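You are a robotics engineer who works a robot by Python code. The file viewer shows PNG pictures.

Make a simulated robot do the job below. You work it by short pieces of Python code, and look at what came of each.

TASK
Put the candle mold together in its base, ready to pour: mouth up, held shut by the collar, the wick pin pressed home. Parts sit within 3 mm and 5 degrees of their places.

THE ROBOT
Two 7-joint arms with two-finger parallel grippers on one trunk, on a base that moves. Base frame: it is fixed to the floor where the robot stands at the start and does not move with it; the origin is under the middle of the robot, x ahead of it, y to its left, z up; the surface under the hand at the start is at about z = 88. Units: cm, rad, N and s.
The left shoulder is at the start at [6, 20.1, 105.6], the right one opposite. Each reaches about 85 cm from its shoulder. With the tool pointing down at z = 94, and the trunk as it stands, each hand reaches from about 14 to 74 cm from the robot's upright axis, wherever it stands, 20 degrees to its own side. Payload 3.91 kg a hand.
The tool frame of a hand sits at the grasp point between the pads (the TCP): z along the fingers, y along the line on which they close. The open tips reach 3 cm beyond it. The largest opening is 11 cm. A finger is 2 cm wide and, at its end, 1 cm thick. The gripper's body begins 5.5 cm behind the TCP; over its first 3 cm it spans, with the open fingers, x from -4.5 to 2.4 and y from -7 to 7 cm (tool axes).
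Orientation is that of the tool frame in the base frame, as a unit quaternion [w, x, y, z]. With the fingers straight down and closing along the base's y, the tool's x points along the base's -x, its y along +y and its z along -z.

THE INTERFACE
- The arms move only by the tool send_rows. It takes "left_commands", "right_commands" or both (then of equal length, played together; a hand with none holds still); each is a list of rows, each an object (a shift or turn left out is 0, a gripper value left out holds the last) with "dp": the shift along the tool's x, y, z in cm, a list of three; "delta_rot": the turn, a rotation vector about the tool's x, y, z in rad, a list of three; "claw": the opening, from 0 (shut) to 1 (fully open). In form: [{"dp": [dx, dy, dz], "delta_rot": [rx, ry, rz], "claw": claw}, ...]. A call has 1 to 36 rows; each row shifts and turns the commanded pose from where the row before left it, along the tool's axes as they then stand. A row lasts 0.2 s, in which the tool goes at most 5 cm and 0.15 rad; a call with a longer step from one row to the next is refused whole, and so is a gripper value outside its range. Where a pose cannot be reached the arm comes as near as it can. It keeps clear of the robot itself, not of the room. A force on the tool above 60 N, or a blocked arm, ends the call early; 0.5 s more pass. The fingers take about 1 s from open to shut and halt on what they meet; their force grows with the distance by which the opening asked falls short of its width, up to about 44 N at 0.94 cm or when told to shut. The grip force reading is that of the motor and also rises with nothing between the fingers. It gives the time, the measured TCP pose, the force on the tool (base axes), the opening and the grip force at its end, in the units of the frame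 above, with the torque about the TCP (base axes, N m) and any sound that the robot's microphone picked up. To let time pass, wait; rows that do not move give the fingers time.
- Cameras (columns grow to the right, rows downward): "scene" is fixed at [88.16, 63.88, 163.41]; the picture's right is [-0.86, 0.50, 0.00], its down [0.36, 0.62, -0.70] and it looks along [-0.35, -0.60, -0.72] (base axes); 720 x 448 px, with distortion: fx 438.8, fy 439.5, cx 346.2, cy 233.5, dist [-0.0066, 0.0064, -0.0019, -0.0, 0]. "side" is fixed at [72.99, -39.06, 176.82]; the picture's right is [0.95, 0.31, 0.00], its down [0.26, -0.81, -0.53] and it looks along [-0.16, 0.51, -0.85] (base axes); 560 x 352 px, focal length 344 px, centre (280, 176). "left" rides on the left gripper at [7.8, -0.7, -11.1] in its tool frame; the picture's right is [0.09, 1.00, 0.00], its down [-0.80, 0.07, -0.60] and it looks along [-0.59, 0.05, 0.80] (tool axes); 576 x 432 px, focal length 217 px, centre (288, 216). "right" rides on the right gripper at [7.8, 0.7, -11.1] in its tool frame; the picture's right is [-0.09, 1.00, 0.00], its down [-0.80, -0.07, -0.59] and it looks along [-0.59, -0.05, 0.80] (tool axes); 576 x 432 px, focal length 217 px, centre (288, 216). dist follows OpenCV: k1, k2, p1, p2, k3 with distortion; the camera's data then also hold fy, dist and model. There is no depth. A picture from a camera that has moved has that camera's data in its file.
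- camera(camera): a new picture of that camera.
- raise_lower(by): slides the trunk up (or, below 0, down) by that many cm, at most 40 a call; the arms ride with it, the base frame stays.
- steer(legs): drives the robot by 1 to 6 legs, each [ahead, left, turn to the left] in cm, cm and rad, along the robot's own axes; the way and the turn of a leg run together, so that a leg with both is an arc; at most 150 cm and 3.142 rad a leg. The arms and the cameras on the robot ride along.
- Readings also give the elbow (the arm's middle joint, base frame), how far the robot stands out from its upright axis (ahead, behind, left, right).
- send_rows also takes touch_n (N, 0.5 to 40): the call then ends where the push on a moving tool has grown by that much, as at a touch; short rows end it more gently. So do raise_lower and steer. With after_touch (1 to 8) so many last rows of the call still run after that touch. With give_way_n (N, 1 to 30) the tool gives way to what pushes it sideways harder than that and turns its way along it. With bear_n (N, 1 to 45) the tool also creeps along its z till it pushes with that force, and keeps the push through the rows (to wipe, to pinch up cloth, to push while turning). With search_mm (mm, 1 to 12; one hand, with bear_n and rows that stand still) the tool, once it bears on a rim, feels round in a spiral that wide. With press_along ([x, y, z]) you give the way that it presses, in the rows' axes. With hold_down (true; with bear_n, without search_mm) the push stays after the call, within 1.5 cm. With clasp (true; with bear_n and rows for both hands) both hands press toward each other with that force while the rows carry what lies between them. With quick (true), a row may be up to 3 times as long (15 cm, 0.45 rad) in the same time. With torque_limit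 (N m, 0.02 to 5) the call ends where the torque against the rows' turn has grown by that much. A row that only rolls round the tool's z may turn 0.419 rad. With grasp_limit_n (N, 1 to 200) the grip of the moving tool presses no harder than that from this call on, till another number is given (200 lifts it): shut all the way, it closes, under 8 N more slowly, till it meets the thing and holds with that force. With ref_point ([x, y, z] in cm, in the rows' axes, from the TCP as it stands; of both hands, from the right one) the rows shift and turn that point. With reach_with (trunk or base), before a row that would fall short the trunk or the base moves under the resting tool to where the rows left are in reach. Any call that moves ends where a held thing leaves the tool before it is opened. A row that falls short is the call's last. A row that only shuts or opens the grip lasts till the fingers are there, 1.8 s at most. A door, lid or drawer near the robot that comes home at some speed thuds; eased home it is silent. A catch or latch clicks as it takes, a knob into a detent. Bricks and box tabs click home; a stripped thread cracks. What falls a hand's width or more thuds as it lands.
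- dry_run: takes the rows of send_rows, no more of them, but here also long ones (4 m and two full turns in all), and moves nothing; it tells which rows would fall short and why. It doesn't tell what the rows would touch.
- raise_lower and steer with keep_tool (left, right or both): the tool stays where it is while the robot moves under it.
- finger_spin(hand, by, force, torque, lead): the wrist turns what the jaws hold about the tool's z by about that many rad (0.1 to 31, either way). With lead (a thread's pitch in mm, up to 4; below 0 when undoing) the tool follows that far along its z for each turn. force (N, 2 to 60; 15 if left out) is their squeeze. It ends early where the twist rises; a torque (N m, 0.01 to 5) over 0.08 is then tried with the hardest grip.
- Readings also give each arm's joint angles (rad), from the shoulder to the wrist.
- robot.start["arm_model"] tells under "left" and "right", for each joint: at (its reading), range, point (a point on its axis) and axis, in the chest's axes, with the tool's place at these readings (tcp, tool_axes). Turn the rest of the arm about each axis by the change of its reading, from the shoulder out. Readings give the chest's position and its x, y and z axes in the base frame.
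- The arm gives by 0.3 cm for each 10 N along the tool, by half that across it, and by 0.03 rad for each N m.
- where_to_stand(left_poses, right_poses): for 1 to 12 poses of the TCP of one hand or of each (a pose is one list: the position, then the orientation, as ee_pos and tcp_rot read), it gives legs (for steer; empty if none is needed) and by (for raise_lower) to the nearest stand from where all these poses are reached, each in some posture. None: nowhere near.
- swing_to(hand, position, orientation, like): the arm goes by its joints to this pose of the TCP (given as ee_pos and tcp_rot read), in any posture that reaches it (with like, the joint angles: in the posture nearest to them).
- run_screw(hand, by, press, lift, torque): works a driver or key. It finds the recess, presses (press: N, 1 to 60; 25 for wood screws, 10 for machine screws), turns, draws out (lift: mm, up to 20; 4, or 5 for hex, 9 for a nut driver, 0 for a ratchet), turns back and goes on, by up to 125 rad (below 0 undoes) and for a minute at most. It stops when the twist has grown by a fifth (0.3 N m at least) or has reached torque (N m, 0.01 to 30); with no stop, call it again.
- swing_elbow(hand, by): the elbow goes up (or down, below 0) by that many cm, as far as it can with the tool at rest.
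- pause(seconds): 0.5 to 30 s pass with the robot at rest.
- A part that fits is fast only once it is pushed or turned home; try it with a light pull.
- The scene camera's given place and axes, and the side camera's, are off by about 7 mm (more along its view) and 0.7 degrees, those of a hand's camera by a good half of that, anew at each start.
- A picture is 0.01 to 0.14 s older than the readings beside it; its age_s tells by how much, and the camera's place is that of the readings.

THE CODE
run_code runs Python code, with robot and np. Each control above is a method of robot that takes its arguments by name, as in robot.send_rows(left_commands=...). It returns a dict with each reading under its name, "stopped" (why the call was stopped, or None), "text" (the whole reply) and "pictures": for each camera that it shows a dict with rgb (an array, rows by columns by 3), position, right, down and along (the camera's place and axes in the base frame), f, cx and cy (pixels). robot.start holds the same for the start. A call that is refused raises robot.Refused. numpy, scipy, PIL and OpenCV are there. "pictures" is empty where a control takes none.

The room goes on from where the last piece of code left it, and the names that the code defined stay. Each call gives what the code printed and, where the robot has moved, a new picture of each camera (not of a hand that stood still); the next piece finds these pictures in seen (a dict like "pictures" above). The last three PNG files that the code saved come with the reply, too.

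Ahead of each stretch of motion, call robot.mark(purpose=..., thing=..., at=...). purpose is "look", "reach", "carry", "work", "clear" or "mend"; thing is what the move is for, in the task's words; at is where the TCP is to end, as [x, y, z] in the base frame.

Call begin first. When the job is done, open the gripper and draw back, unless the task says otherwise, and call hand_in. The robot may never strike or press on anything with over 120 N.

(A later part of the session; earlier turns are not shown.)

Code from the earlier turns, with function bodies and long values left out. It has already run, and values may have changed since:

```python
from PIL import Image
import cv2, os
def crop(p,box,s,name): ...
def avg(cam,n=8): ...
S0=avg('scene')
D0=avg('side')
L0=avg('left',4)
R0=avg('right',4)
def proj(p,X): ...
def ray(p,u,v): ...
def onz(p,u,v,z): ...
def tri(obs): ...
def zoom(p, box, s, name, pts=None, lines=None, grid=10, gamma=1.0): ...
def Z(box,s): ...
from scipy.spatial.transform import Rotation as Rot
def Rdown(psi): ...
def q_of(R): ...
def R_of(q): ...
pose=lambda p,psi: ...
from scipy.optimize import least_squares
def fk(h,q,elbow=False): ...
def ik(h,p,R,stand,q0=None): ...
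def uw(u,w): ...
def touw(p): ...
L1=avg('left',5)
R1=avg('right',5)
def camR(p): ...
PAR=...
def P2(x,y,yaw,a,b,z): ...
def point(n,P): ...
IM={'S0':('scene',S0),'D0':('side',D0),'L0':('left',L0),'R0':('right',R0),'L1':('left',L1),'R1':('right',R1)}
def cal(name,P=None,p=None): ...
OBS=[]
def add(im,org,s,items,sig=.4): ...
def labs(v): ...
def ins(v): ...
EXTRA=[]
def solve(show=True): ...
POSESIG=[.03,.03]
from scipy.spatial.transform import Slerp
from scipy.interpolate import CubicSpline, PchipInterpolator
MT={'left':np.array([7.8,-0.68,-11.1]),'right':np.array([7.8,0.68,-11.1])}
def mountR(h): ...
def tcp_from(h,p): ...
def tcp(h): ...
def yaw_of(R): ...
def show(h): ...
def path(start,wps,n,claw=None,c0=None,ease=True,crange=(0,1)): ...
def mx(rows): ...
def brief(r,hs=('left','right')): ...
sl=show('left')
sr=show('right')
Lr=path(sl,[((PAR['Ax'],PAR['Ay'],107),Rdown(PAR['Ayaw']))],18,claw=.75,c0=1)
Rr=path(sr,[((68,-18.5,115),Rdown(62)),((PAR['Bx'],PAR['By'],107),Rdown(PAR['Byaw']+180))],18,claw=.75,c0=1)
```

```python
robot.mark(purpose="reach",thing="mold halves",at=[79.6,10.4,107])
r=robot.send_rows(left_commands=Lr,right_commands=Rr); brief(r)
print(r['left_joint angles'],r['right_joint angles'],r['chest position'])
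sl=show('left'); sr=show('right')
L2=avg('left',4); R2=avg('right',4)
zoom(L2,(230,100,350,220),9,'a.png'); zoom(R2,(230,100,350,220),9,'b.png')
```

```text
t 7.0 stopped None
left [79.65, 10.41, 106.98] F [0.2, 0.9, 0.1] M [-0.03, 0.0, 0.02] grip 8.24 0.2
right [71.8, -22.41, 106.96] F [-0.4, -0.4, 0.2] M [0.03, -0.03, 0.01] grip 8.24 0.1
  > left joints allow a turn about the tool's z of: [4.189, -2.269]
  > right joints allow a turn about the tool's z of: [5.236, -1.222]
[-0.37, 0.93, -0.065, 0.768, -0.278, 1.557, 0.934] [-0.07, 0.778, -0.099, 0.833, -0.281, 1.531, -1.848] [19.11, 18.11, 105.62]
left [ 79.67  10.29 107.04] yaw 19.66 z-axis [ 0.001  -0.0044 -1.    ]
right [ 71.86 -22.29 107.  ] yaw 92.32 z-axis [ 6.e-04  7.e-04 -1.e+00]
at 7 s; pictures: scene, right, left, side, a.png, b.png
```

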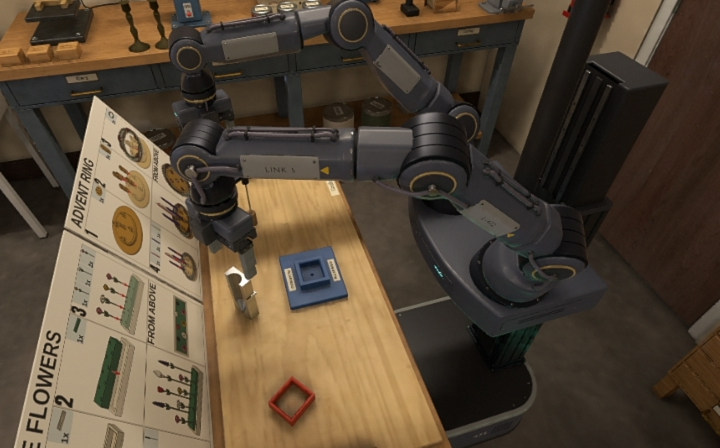

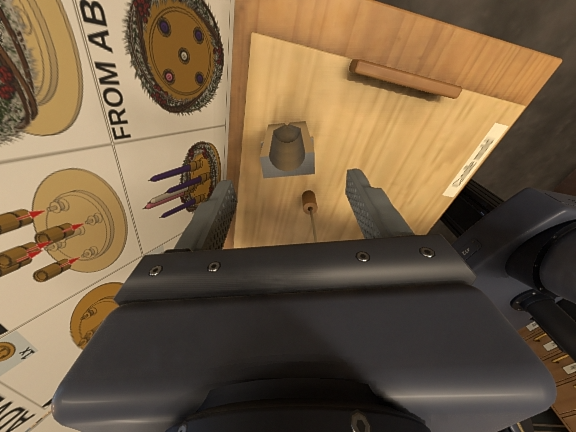

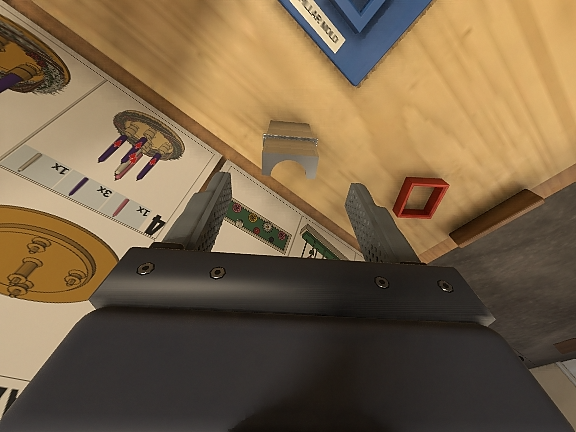

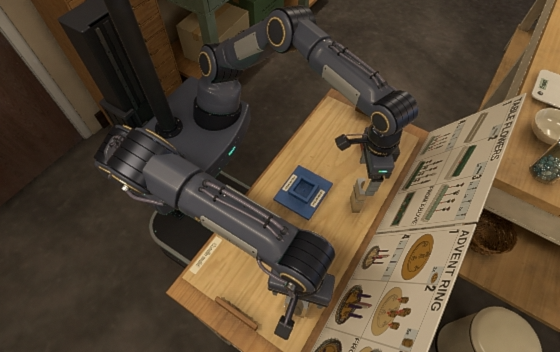

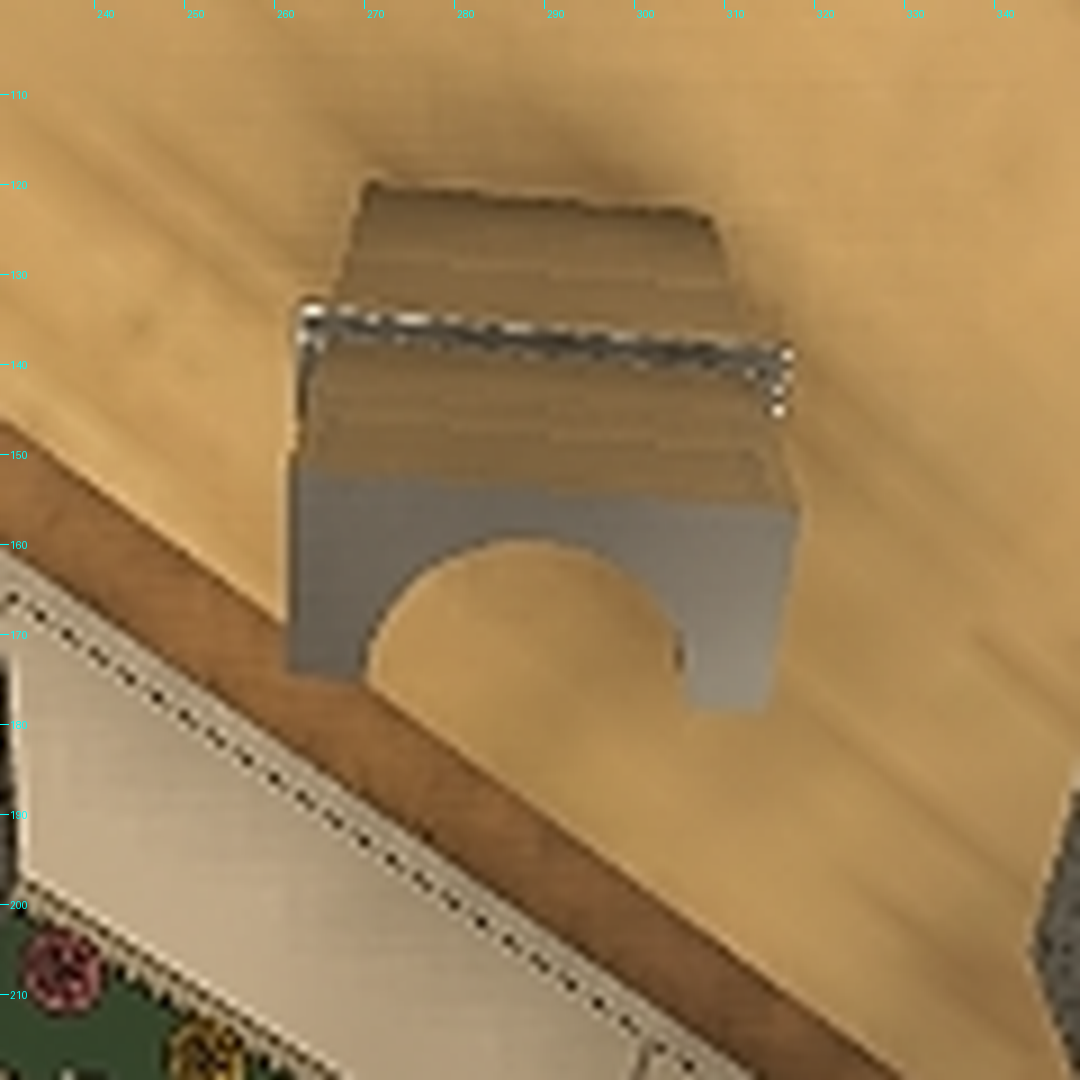

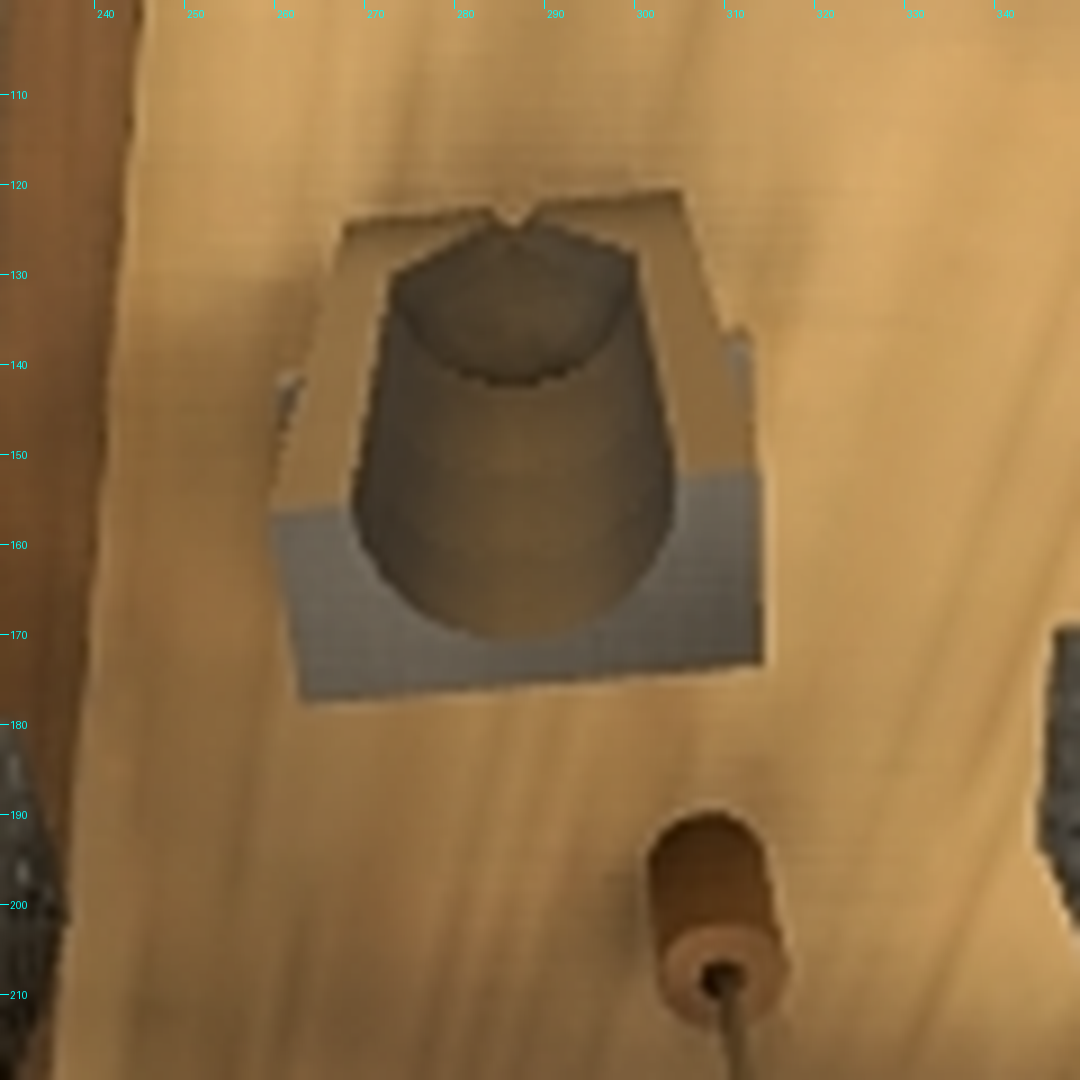

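```python
IM['L2']=('left',L2); IM['R2']=('right',R2)
add('L2',(230,100),9,[(('A',-1,-1,1),(289,470)),(('A',-1,1,1),(801,510)),(('A',1,1,1),(768,714)),(('A',1,-1,1),(284,674)),(('A',-1,-1,0),(366,180)),(('A',-1,1,0),(716,210))],.3)
add('R2',(230,100),9,[(('B',1,1,1),(269,514)),(('B',1,-1,1),(762,467)),(('B',-1,-1,1),(768,664)),(('B',-1,1,1),(301,705)),(('B',1,1,0),(343,219)),(('B',1,-1,0),(683,188)),(('holder',),(722,978))],.3)
solve()
def pair(p,b1,b2,s,name,gamma=1):
    zoom(p,b1,s,'t1.png',gamma=gamma); zoom(p,b2,s,'t2.png',gamma=gamma)
    i1,i2=Image.open('t1.png').copy(),Image.open('t2.png').copy(); os.remove('t1.png'); os.remove('t2.png')
    im=Image.new('RGB',(i1.width+i2.width,max(i1.height,i2.height))); im.paste(i1,(0,0)); im.paste(i2,(i1.width,0)); im.save(name)
pair(L2,(195,160,245,240),(335,160,385,240),11,'a.png',.7)
pair(R2,(200,160,250,240),(335,160,385,240),11,'b.png',.7)
zoom(L2,(270,0,450,95),6,'c.png')
```

```text
bx=64.63±0.06; by=9.68±0.05; byaw=-14.92±0.18; z0=89.32±0.24; zp=90.48±0.23; zr=91.92±0.22; zf=90.41±0.24; ia=2.26±0.02; ib=2.54±0.02; l1=3.97±0.02; l2=5.42±0.02; lw=3.05±0.02; Ax=79.64±0.05; Ay=10.30±0.06; Ayaw=19.97±0.27; Bx=71.85±0.04; By=-22.25±0.05; Byaw=-87.76±0.28; W=4.79±0.02; T=2.08±0.02; H=10.91±0.06; px=68.87±0.06; py=-11.92±0.08; pz=104.02±0.23; hx=69.13±0.05; hy=-12.19±0.05; hz=92.73±0.23; cx=80.06±0.08; cy=31.82±0.09; cyaw=21.76±0.43; ca=2.95±0.03; cb=2.63±0.03; cz=91.23±0.24; scene0=-0.24±0.29; scene1=-0.23±0.29; scene2=0.83±0.23; scene3=-0.28±0.16; scene4=0.29±0.17; scene5=0.38±0.13; side0=-0.16±0.29; side1=-0.31±0.36; side2=0.16±0.26; side3=-0.47±0.22; side4=0.22±0.18; side5=-0.48±0.17; left0=-0.13±0.08; left1=-0.14±0.13; left2=0.29±0.17; left3=-0.29±0.11; left4=0.12±0.07; left5=-0.04±0.09; right0=-0.02±0.08; right1=0.17±0.14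; right2=-0.37±0.18; right3=-0.17±0.13; right4=-0.04±0.11; right5=0.52±0.10
S0 rms px 0.19 | D0 rms px 0.25 | L0 rms px 0.51 | R0 rms px 0.44 | L1 rms px 0.23 | R1 rms px 0.23 | L2 rms px 0.16 | R2 rms px 0.15 |
at 7 s; pictures: a.png, b.png, c.png
```

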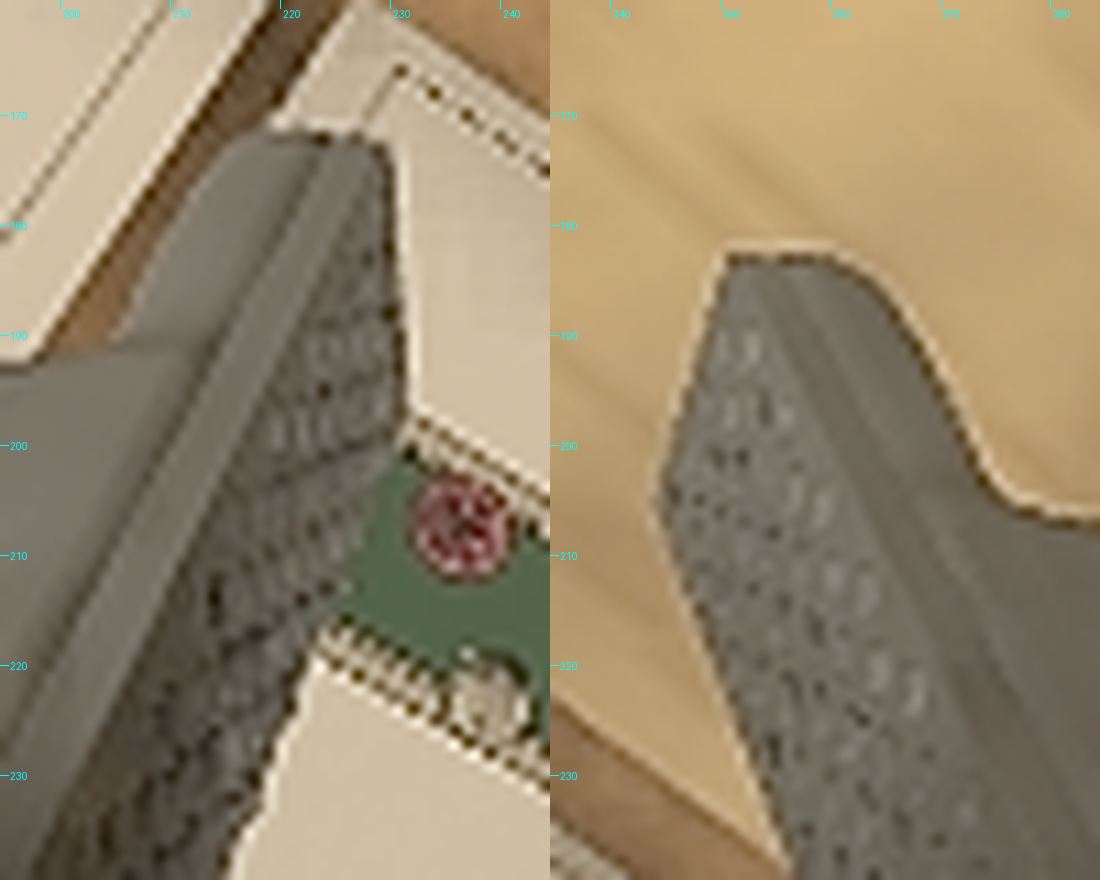

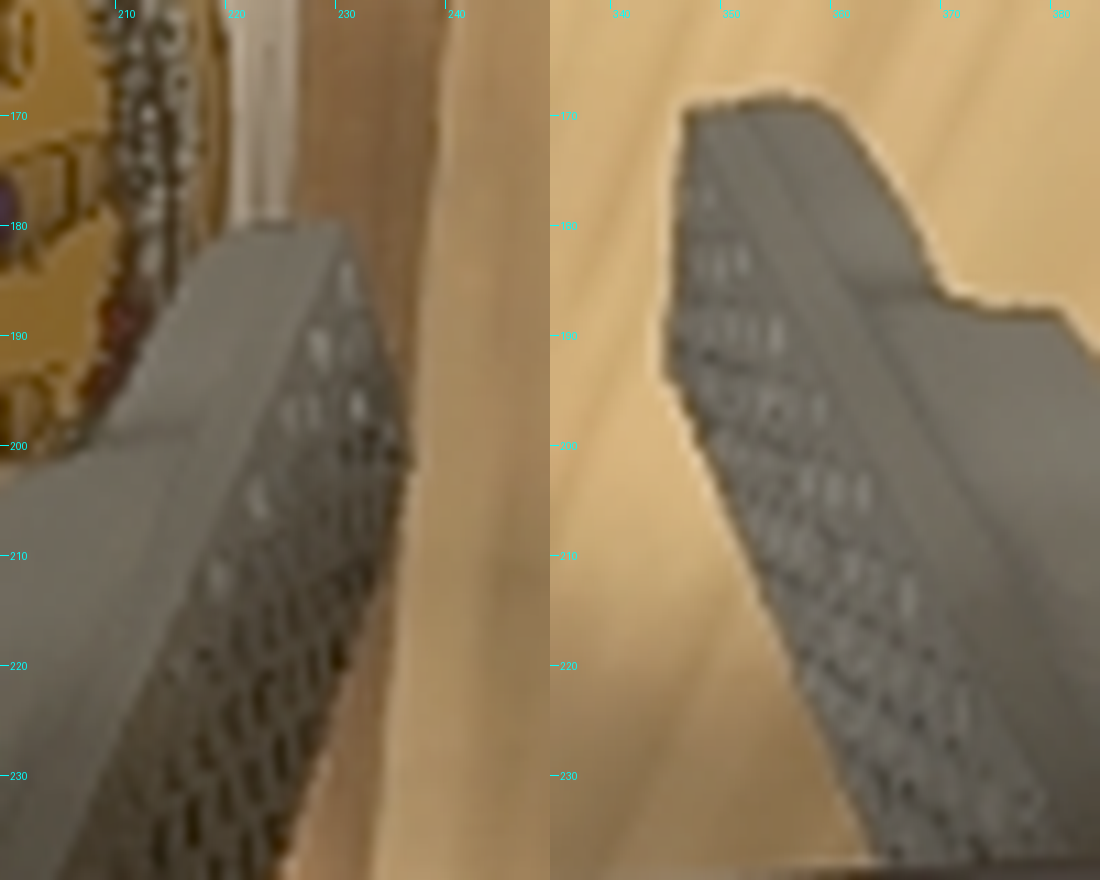

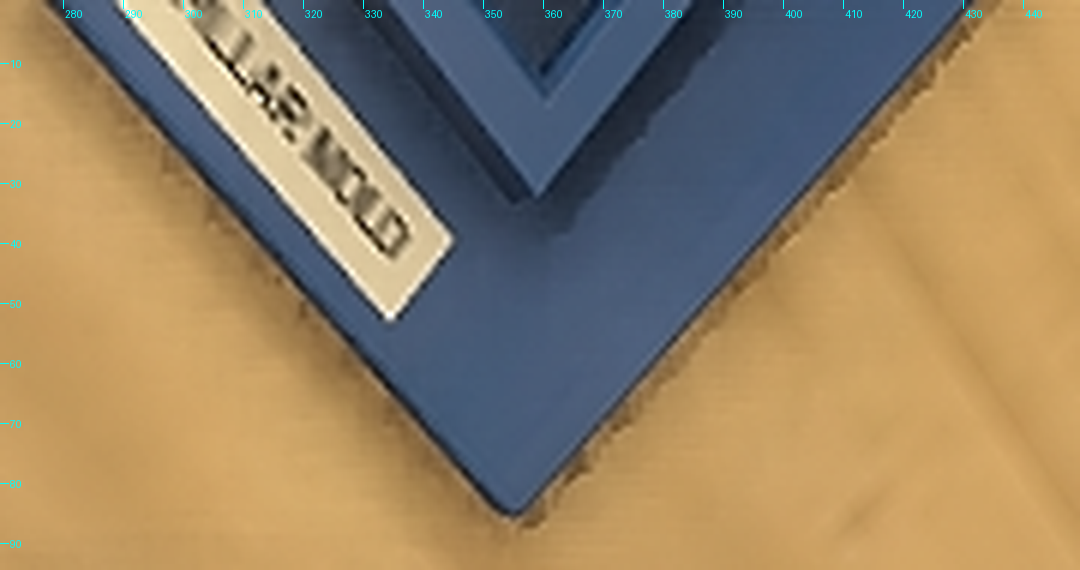

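```python
PAR.update(fx=1.0,fz=3.0,fy=0.0,lh=4.0,lo=0.25)
def fing(P,im,sx,sy,w):
    h,p=IM[im]; t,R=tcp_from(h,p); X=t+R@np.array([sx*P['fx'],sy*(w/2+P['fy']),P['fz']])
    if im+'_0' in P:
        e=np.array([P[f'{im}_{i}'] for i in range(6)]); X=p['position']+e[:3]+Rot.from_rotvec(np.radians(e[3:])).apply(X-p['position'])
    return X
add('L2',(195,160),11,[((fing,'L2',1,-1,8.25),(389,146)),((fing,'L2',-1,-1,8.25),(411,425))],.5)
add('L2',(335,160),11,[((fing,'L2',1,1,8.25),(176,254)),((fing,'L2',-1,1,8.25),(101,500))],.5)
add('R2',(200,160),11,[((fing,'R2',1,-1,8.25),(346,222)),((fing,'R2',-1,-1,8.25),(415,462))],.5)
add('R2',(335,160),11,[((fing,'R2',1,1,8.25),(133,106)),((fing,'R2',-1,1,8.25),(112,368))],.5)
add('L2',(270,0),6,[(('lab',1,'i',1),(456,239)),(('lab',1,'o',1),(390,324))],.4)
def ledge(P,k,f,s): return P2(P[k+'x'],P[k+'y'],P[k+'yaw'],P['T']/2 if f>0 else -P['T']/2-P['lo'],s*(P['W']/2+P['lo']),P['z0']+P['H']-P['lh'])
add('L2',(230,100),9,[((ledge,'A',-1,-1),(300,306)),((ledge,'A',-1,1),(795,349))],.6)
add('S0',(215,255),14,[((ledge,'A',-1,1),(585,522))],.6)
add('R1',(212,160),13,[((ledge,'B',-1,-1),(313,505))],.6)
add('R2',(230,100),9,[((ledge,'B',1,1),(279,375)),((ledge,'B',1,-1),(750,335))],.7)
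EXTRA.append(lambda P,cs:[(P['fz']-3)/.1,P['fy']/.05])
solve()
```

```text
bx=64.69±0.04; by=9.63±0.03; byaw=-14.94±0.16; z0=89.19±0.13; zp=90.28±0.13; zr=91.72±0.13; zf=90.21±0.15; ia=2.26±0.02; ib=2.54±0.02; l1=3.97±0.02; l2=5.42±0.02; lw=3.04±0.02; Ax=79.65±0.03; Ay=10.24±0.03; Ayaw=19.95±0.25; Bx=71.92±0.02; By=-22.21±0.04; Byaw=-87.71±0.27; W=4.78±0.02; T=2.07±0.02; H=10.87±0.06; px=68.92±0.06; py=-11.95±0.07; pz=103.82±0.14; hx=69.20±0.04; hy=-12.18±0.05; hz=92.58±0.13; cx=80.07±0.06; cy=31.77±0.06; cyaw=21.81±0.43; ca=2.95±0.03; cb=2.63±0.03; cz=91.11±0.14; scene0=-0.18±0.25; scene1=-0.21±0.26; scene2=1.14±0.19; scene3=-0.35±0.15; scene4=0.19±0.15; scene5=0.41±0.12; side0=-0.17±0.28; side1=-0.15±0.34; side2=0.50±0.22; side3=-0.48±0.20; side4=0.26±0.17; side5=-0.58±0.15; left0=-0.19±0.02; left1=-0.32±0.06; left2=0.49±0.10; left3=-0.40±0.08; left4=0.14±0.05; left5=-0.05±0.07; right0=-0.16±0.03; right1=0.05±0.06; right2=-0.11±0.12; right3=-0.23±0.08; right4=0.13±0.06; right5=0.51±0.08; fx=0.96±0.02; fz=2.92±0.10; fy=0.01±0.02; lh=4.01±0.09; lo=0.29±0.03
S0 rms px 0.21 | D0 rms px 0.27 | L0 rms px 0.47 | R0 rms px 0.43 | L1 rms px 0.24 | R1 rms px 0.28 | L2 rms px 0.28 | R2 rms px 0.22 |
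at 7 s; pictures: none, as the robot has not moved
```

```python
gA=np.array([PAR['Ax'],PAR['Ay'],99.7]); gB=P2(PAR['Bx'],PAR['By'],PAR['Byaw'],-0.2,0,99.7)
sl=tcp('left'); sr=tcp('right')
Lr=path(sl,[(gA,Rdown(PAR['Ayaw']))],6,claw=.62,c0=.75)
Rr=path(sr,[(gB,Rdown(PAR['Byaw']+180))],6,claw=.62,c0=.75)
Lr+=[{'claw':0.}];Rr+=[{'claw':0.}]
robot.mark(purpose="reach",thing="mold halves",at=gA.round(1).tolist())
r=robot.send_rows(left_commands=Lr,right_commands=Rr,grasp_limit_n=30); brief(r)
sl=show('left'); sr=show('right')
L3=avg('left',4); R3=avg('right',4)
zoom(L3,(220,110,360,250),8,'a.png'); zoom(R3,(220,110,360,250),8,'b.png')
```

```text
t 11.5 stopped None
left [79.6, 10.34, 99.59] F [0.3, -0.1, -0.4] M [-0.02, 0.0, 0.01] grip 0.0 8.6
right [71.81, -22.12, 99.59] F [0.4, -0.8, -0.1] M [-0.05, -0.05, 0.0] grip 4.8 26.5
  > left joints allow a turn about the tool's z of: [4.189, -2.269]
  > right joints allow a turn about the tool's z of: [5.411, -1.222]
left [79.54 10.3  99.69] yaw 20.23 z-axis [-0.0053  0.0059 -1.    ]
right [ 71.78 -22.08  99.69] yaw 92.32 z-axis [ 9.e-04  8.e-04 -1.e+00]
at 12 s; pictures: scene, right, left, side, a.png, b.png
```

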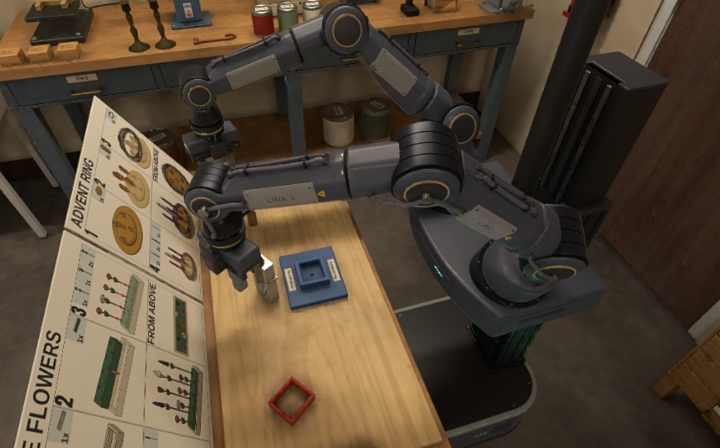

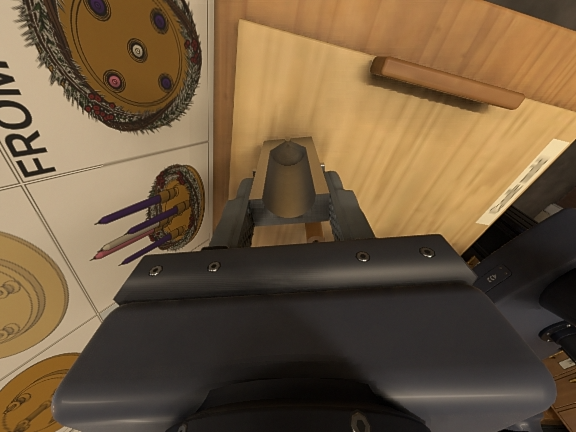

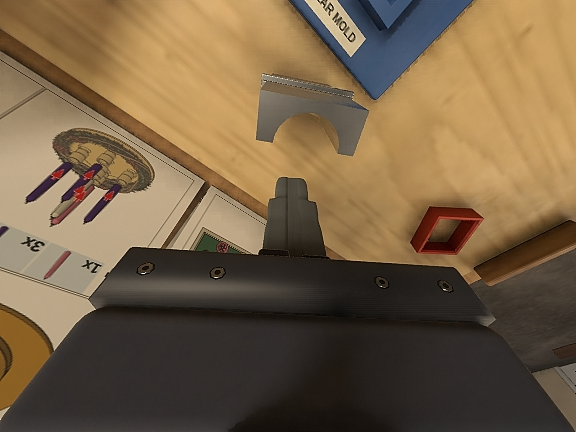

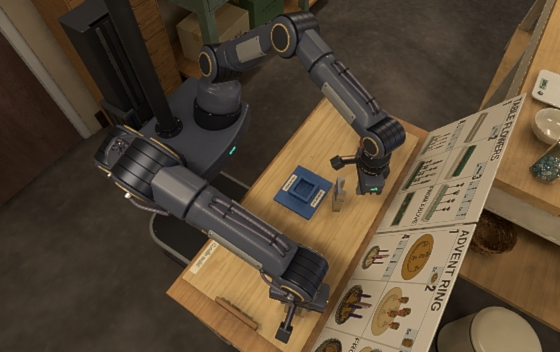

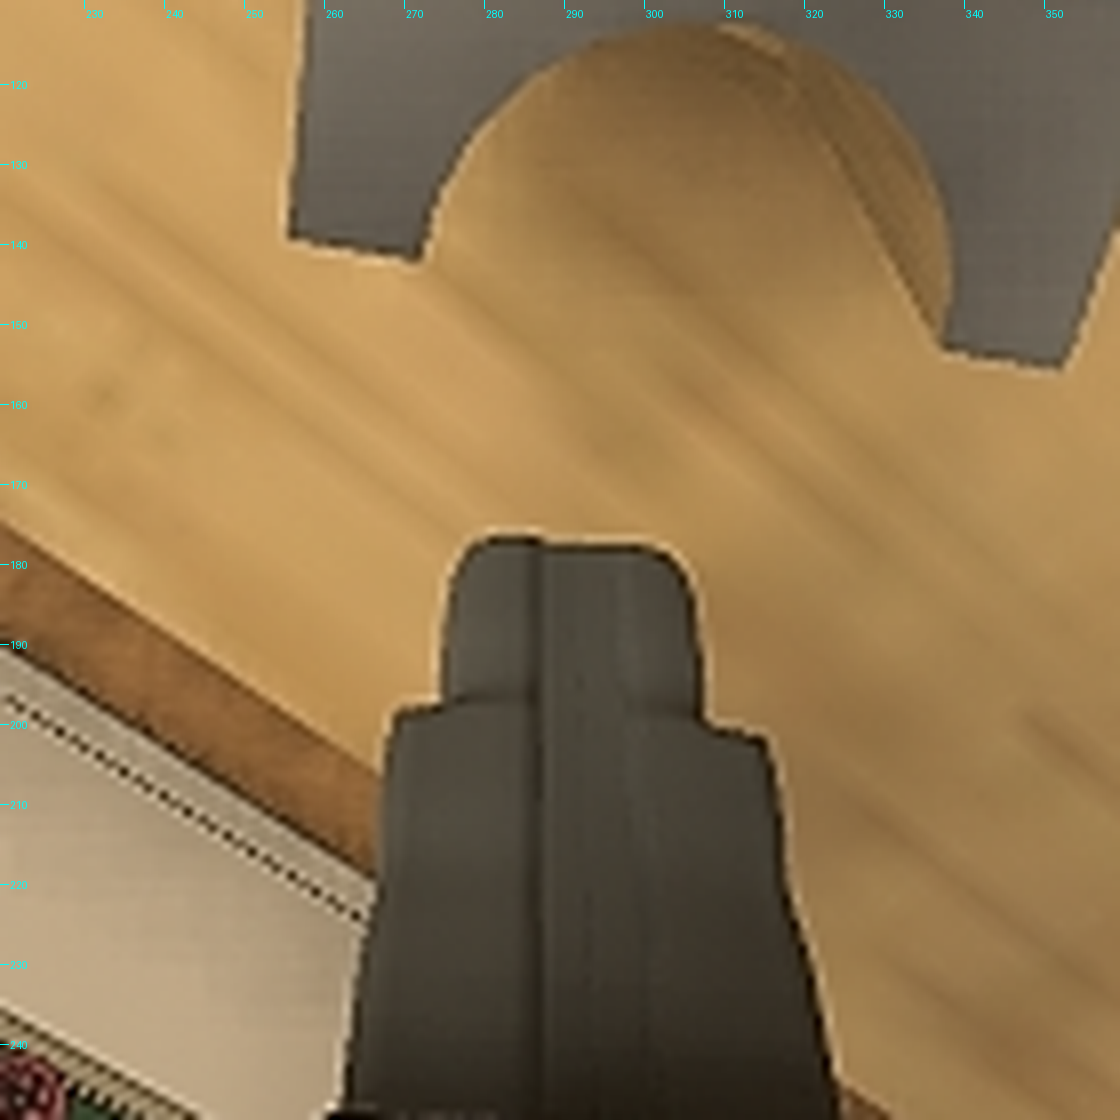

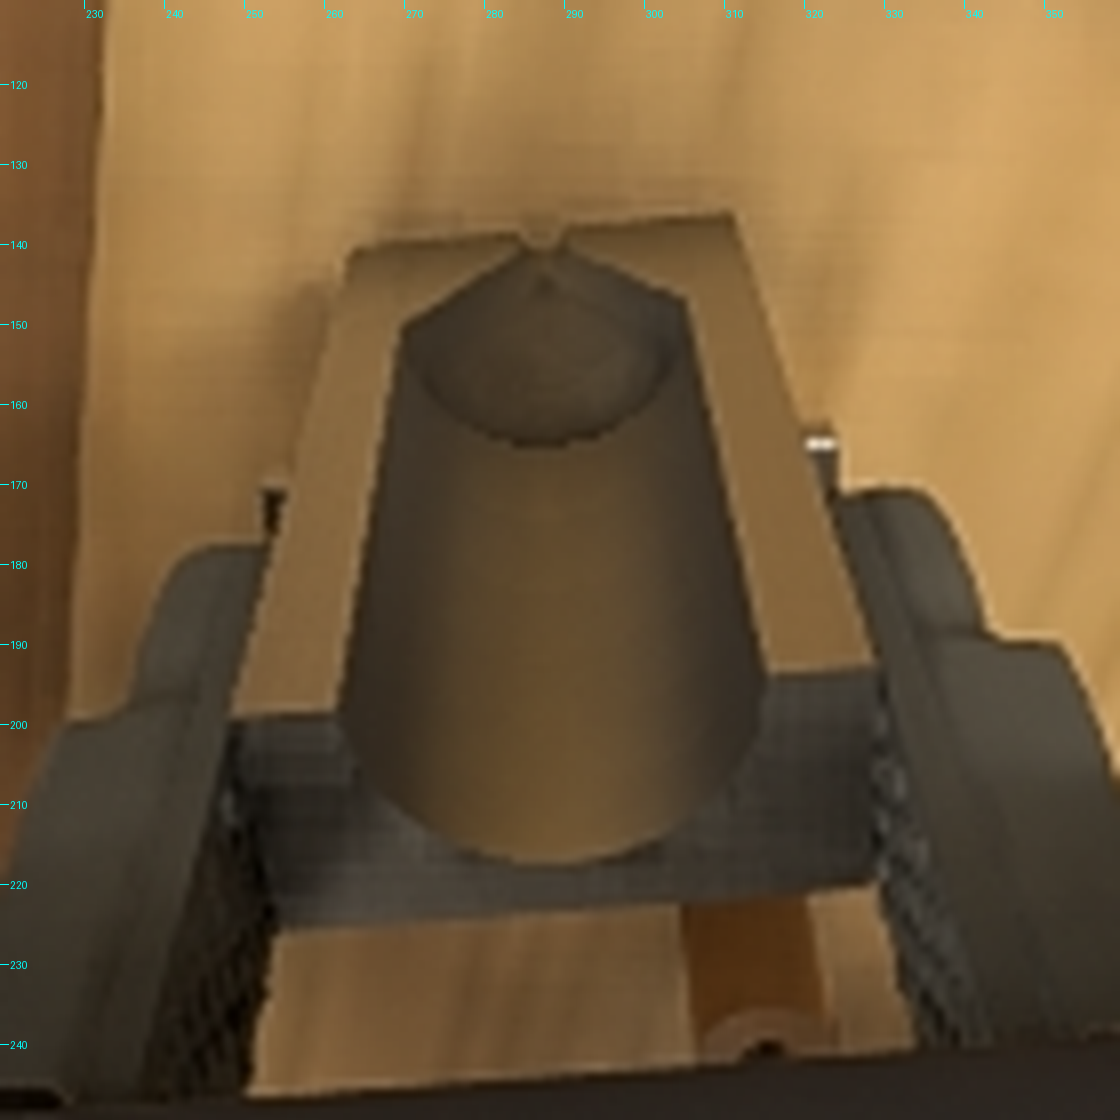

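```python
print(r['text'])
S3=avg('scene',5); D3=avg('side',5)
zoom(L3,(245,55,385,170),8,'a.png'); zoom(S3,(235,240,305,315),14,'b.png'); zoom(D3,(315,165,370,225),16,'c.png')
```

```text
time: 11.5
left_ee_pos: [79.6, 10.34, 99.59]
left_tcp_rot: [-0.003, -0.174, 0.985, 0.002]
left_wrist_force: [0.3, -0.1, -0.4]
left_wrist_torque: [-0.02, 0.0, 0.01]
left_grip_width: 0.0
left_finger_force: 8.6
left_joint angles: [-0.342, 0.965, -0.077, 0.93, -0.278, 1.367, 0.965]
left_elbow: [54.15, 27.67, 126.82]
right_ee_pos: [71.81, -22.12, 99.59]
right_tcp_rot: [-0.001, 0.722, -0.691, 0.0]
right_wrist_force: [0.4, -0.8, -0.1]
right_wrist_torque: [-0.05, -0.05, 0.0]
right_grip_width: 4.8
right_finger_force: 26.5
right_joint angles: [-0.033, 0.813, -0.098, 0.998, -0.286, 1.326, -1.824]
right_elbow: [41.38, -15.69, 127.75]
left joints allow a turn about the tool's z of: [4.189, -2.269]
right joints allow a turn about the tool's z of: [5.411, -1.222]
trunk travel left (down, up): [-50.0, 9.0]
robot x, y, heading: [18.74, 18.6, -0.245]
stands out: [67.2, 28.7, 29.1, 36.5]
chest position: [19.12, 18.11, 105.62]
chest axes: [[0.9704, -0.2417, -0.0029], [0.2417, 0.9704, 0.0005], [0.0027, -0.0012, 1.0]]
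at 12 s; pictures: a.png, b.png, c.png
```

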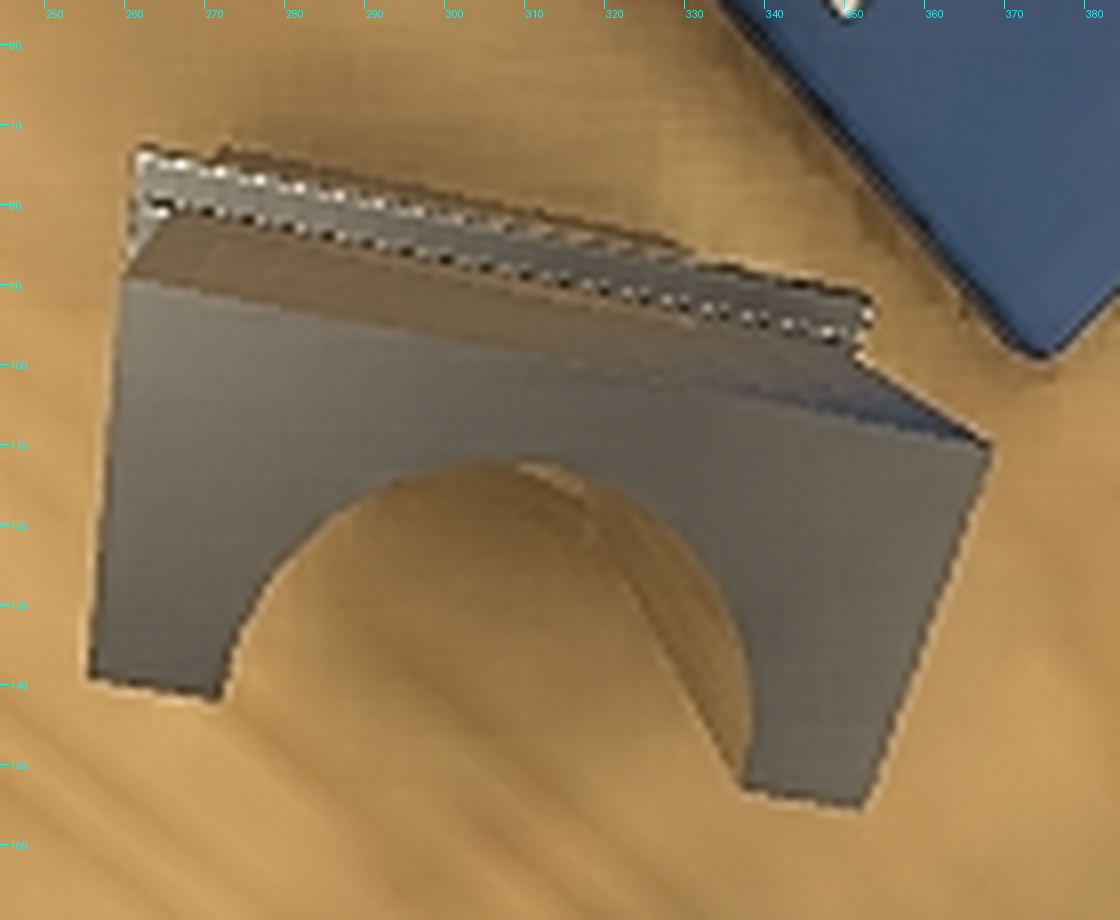

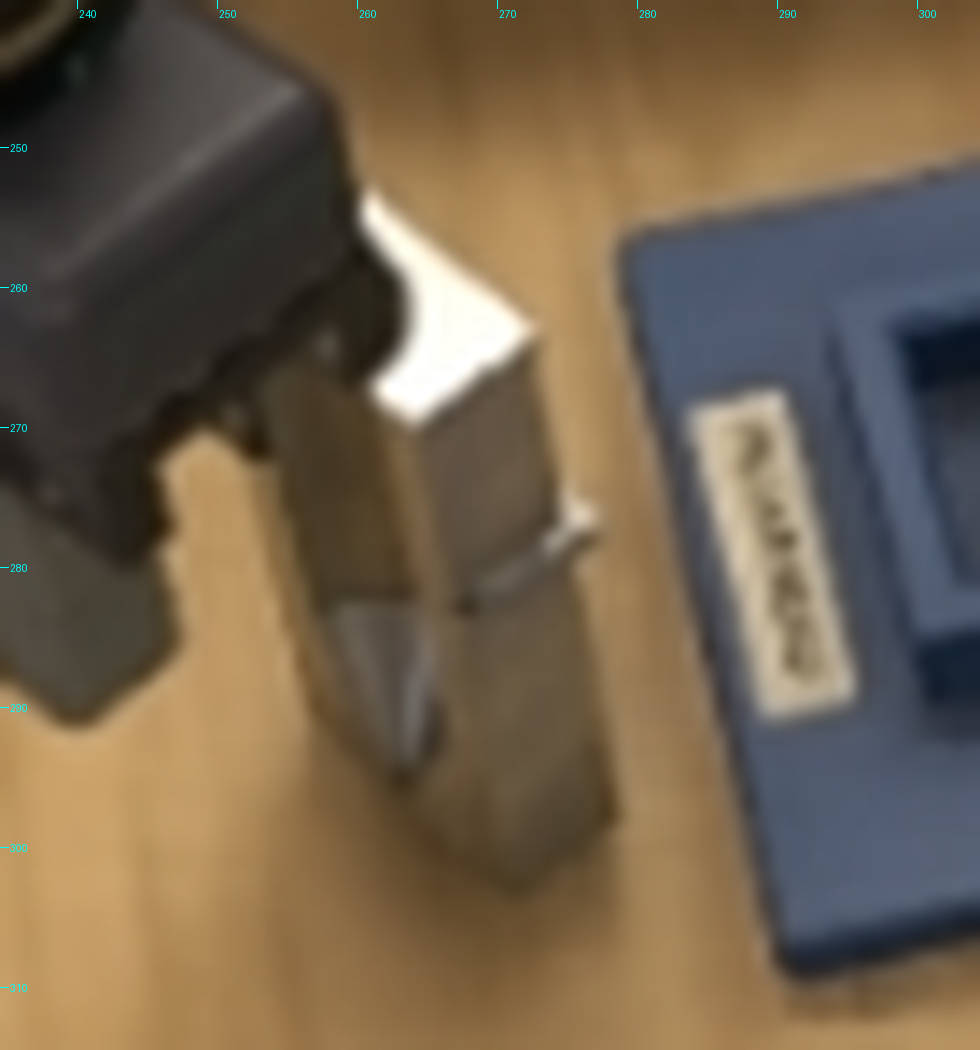

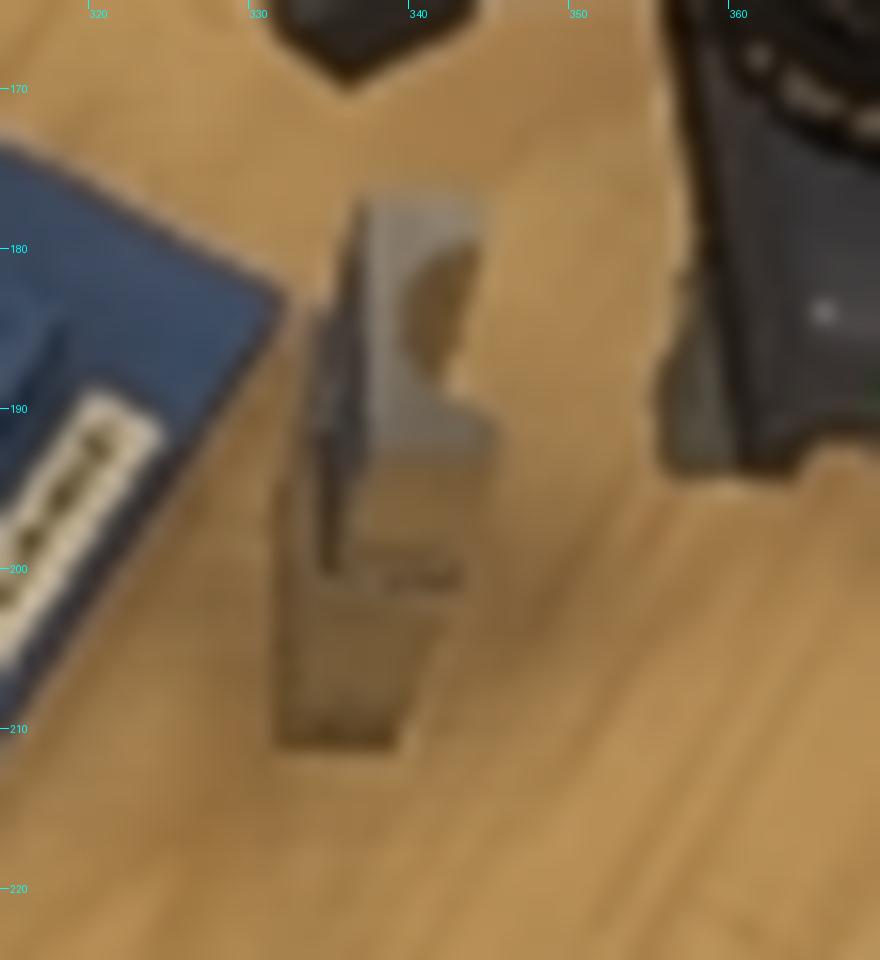

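```python
IM['L3']=('left',L3); IM['R3']=('right',R3); IM['S3']=('scene',S3); IM['D3']=('side',D3)
PAR.update(A2x=74.5,A2y=9.5,A2yaw=14,B2x=71.9,B2y=-22.2,B2yaw=-87.7)
def half(P,k,f,s,z): return P2(P[k+'x'],P[k+'y'],P[k+'yaw'],f*P['T']/2,s*P['W']/2,P['z0']+z*P['H'])
add('L3',(245,55),8,[((half,'A2',-1,-1,1),(123,275)),((half,'A2',-1,1,1),(995,447)),((half,'A2',1,1,1),(864,811)),((half,'A2',1,-1,1),(87,677)),((half,'A2',-1,-1,0),(222,146)),((ledge,'A2',-1,-1),(137,146)),((ledge,'A2',-1,1),(874,300))],.35)
add('S3',(235,240),14,[((half,'A2',-1,1,1),(538,328)),((half,'A2',1,1,1),(415,425)),((half,'A2',-1,1,0),(620,825))],.4)
add('D3',(315,165),16,[((half,'A2',-1,-1,0),(275,753)),((half,'A2',1,-1,0),(397,753)),((half,'A2',-1,1,1),(366,195))],.5)
add('R3',(220,110),8,[((half,'B2',1,1,1),(228,719)),((half,'B2',1,-1,1),(880,665)),((half,'B2',-1,1,1),(273,931)),((half,'B2',-1,-1,1),(876,884)),((half,'B2',1,1,0),(349,248)),((half,'B2',1,-1,0),(735,211))],.35)
solve()
zoom(L3,(280,0,480,105),5,'a.png')
zoom(L3,(405,195,495,265),12,'b.png')
```

```text
bx=64.65±0.04; by=9.65±0.03; byaw=-14.91±0.15; z0=89.06±0.13; zp=90.20±0.12; zr=91.65±0.13; zf=90.13±0.15; ia=2.26±0.02; ib=2.54±0.02; l1=3.97±0.02; l2=5.42±0.02; lw=3.04±0.02; Ax=79.67±0.03; Ay=10.27±0.03; Ayaw=20.02±0.25; Bx=71.92±0.02; By=-22.18±0.03; Byaw=-87.67±0.26; W=4.79±0.02; T=2.07±0.01; H=10.92±0.05; px=68.92±0.06; py=-11.93±0.07; pz=103.75±0.14; hx=69.18±0.04; hy=-12.16±0.05; hz=92.48±0.13; cx=80.05±0.06; cy=31.83±0.05; cyaw=21.78±0.43; ca=2.95±0.03; cb=2.64±0.03; cz=91.00±0.14; scene0=-0.36±0.23; scene1=-0.16±0.24; scene2=1.04±0.19; scene3=-0.34±0.14; scene4=0.33±0.14; scene5=0.29±0.11; side0=-0.08±0.27; side1=-0.20±0.33; side2=0.46±0.21; side3=-0.52±0.20; side4=0.19±0.17; side5=-0.55±0.15; left0=-0.21±0.02; left1=-0.27±0.06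; left2=0.48±0.10; left3=-0.27±0.07; left4=0.21±0.04; left5=-0.05±0.07; right0=-0.16±0.03; right1=0.07±0.06; right2=-0.04±0.11; right3=-0.12±0.07; right4=0.16±0.06; right5=0.48±0.08; fx=0.96±0.02; fz=2.91±0.10; fy=0.01±0.02; lh=4.05±0.06; lo=0.28±0.01; A2x=74.50±0.03; A2y=8.87±0.03; A2yaw=15.44±0.16; B2x=71.77±0.02; B2y=-22.21±0.04; B2yaw=-87.68±0.29
S0 rms px 0.22 | D0 rms px 0.28 | L0 rms px 0.49 | R0 rms px 0.43 | L1 rms px 0.24 | R1 rms px 0.28 | L2 rms px 0.35 | R2 rms px 0.24 | L3 rms px 0.28 | R3 rms px 0.29 | S3 rms px 0.37 | D3 rms px 0.23 | 
out L2 (<function fing at 0x7f89189f6e80>, 'L2', -1, -1, 8.25) [-0.1 -1.3]
at 12 s; pictures: a.png, b.png
```

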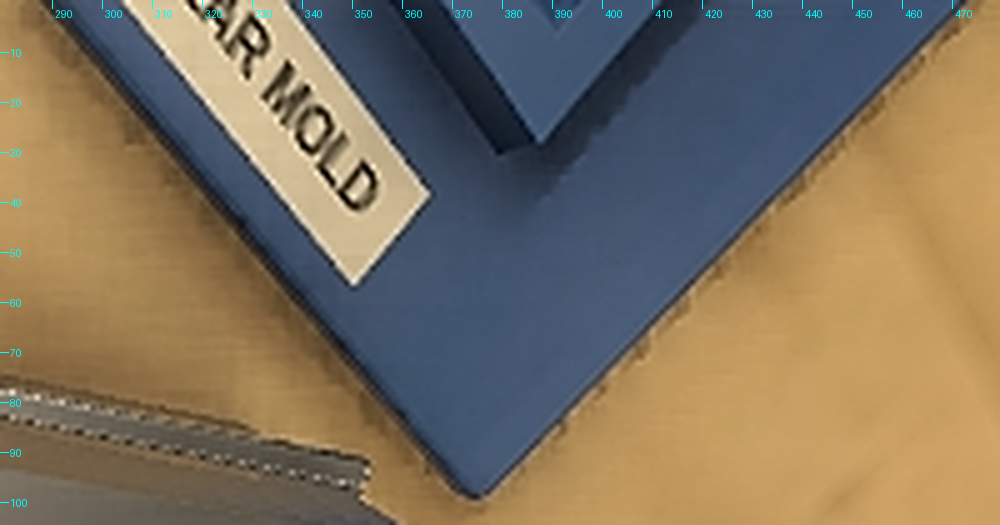

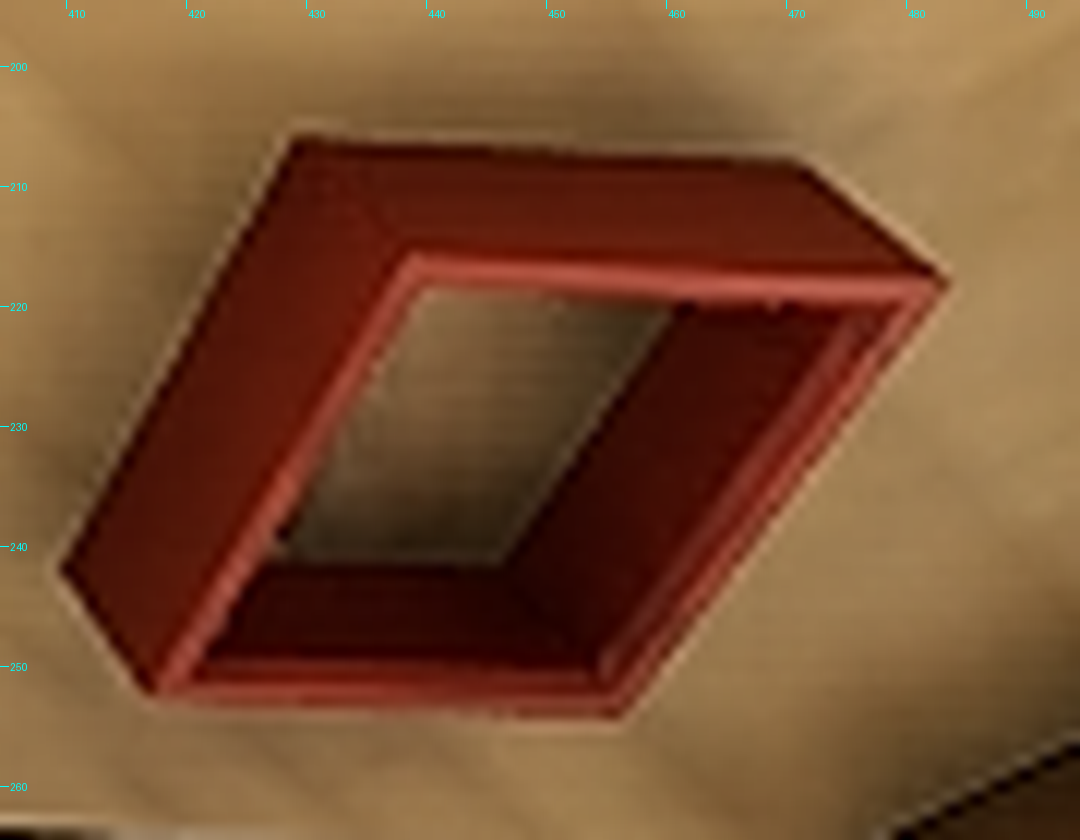

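```python
add('L3',(280,0),5,[(('lab',1,'i',1),(432,194)),(('lab',1,'o',1),(354,288))],.4)
add('L3',(405,195),12,[(('C',-1,-1,1),(412,252)),(('C',-1,1,1),(953,281)),(('C',1,1,1),(620,721)),(('C',1,-1,1),(150,697)),(('C',-1,-1,0),(293,133)),(('C',-1,1,0),(799,158)),(('C',1,-1,0),(57,570))],.4)
solve(False)
gA=np.array([PAR['A2x'],PAR['A2y'],99.7]); print(gA,PAR['A2yaw'])
sl=tcp('left')
Lr=[{'claw':.72}]+path(sl,[(gA,Rdown(PAR['A2yaw']))],6)
robot.mark(purpose="mend",thing="mold half",at=gA.round(1).tolist())
r=robot.send_rows(left_commands=Lr); brief(r)
sl=show('left')
L4=avg('left',3)
def boxlines(c,pts,edges): uv=proj(c,pts); return [(uv[i],uv[j]) for i,j in edges]
BE=[(0,1),(1,2),(2,3),(3,0),(4,5),(5,6),(6,7),(7,4),(0,4),(1,5),(2,6),(3,7)]
def halfpts(k): return [half(PAR,k,f,s,z) for z in (0,1) for f,s in ((-1,-1),(-1,1),(1,1),(1,-1))]
zoom(L4,(210,110,370,250),7,'a.png',pts=proj(cal('left',p=L4),halfpts('A2')))
```

```text
[74.48776755  8.86129736 99.7       ] 15.45647013097243
t 14.4 stopped None
left [74.56, 9.05, 99.85] F [0.6, -0.1, -0.3] M [0.0, -0.01, 0.0] grip 7.94 0.1
right [71.81, -22.12, 99.59] F [0.8, 1.1, -0.6] M [0.01, -0.05, 0.03] grip 4.8 26.8
  > left joints allow a turn about the tool's z of: [4.363, -2.618]
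left [74.39  8.93 99.84] yaw 15.27 z-axis [ 3.9e-03  5.0e-04 -1.0e+00]
at 14 s; pictures: scene, left, side, a.png
```

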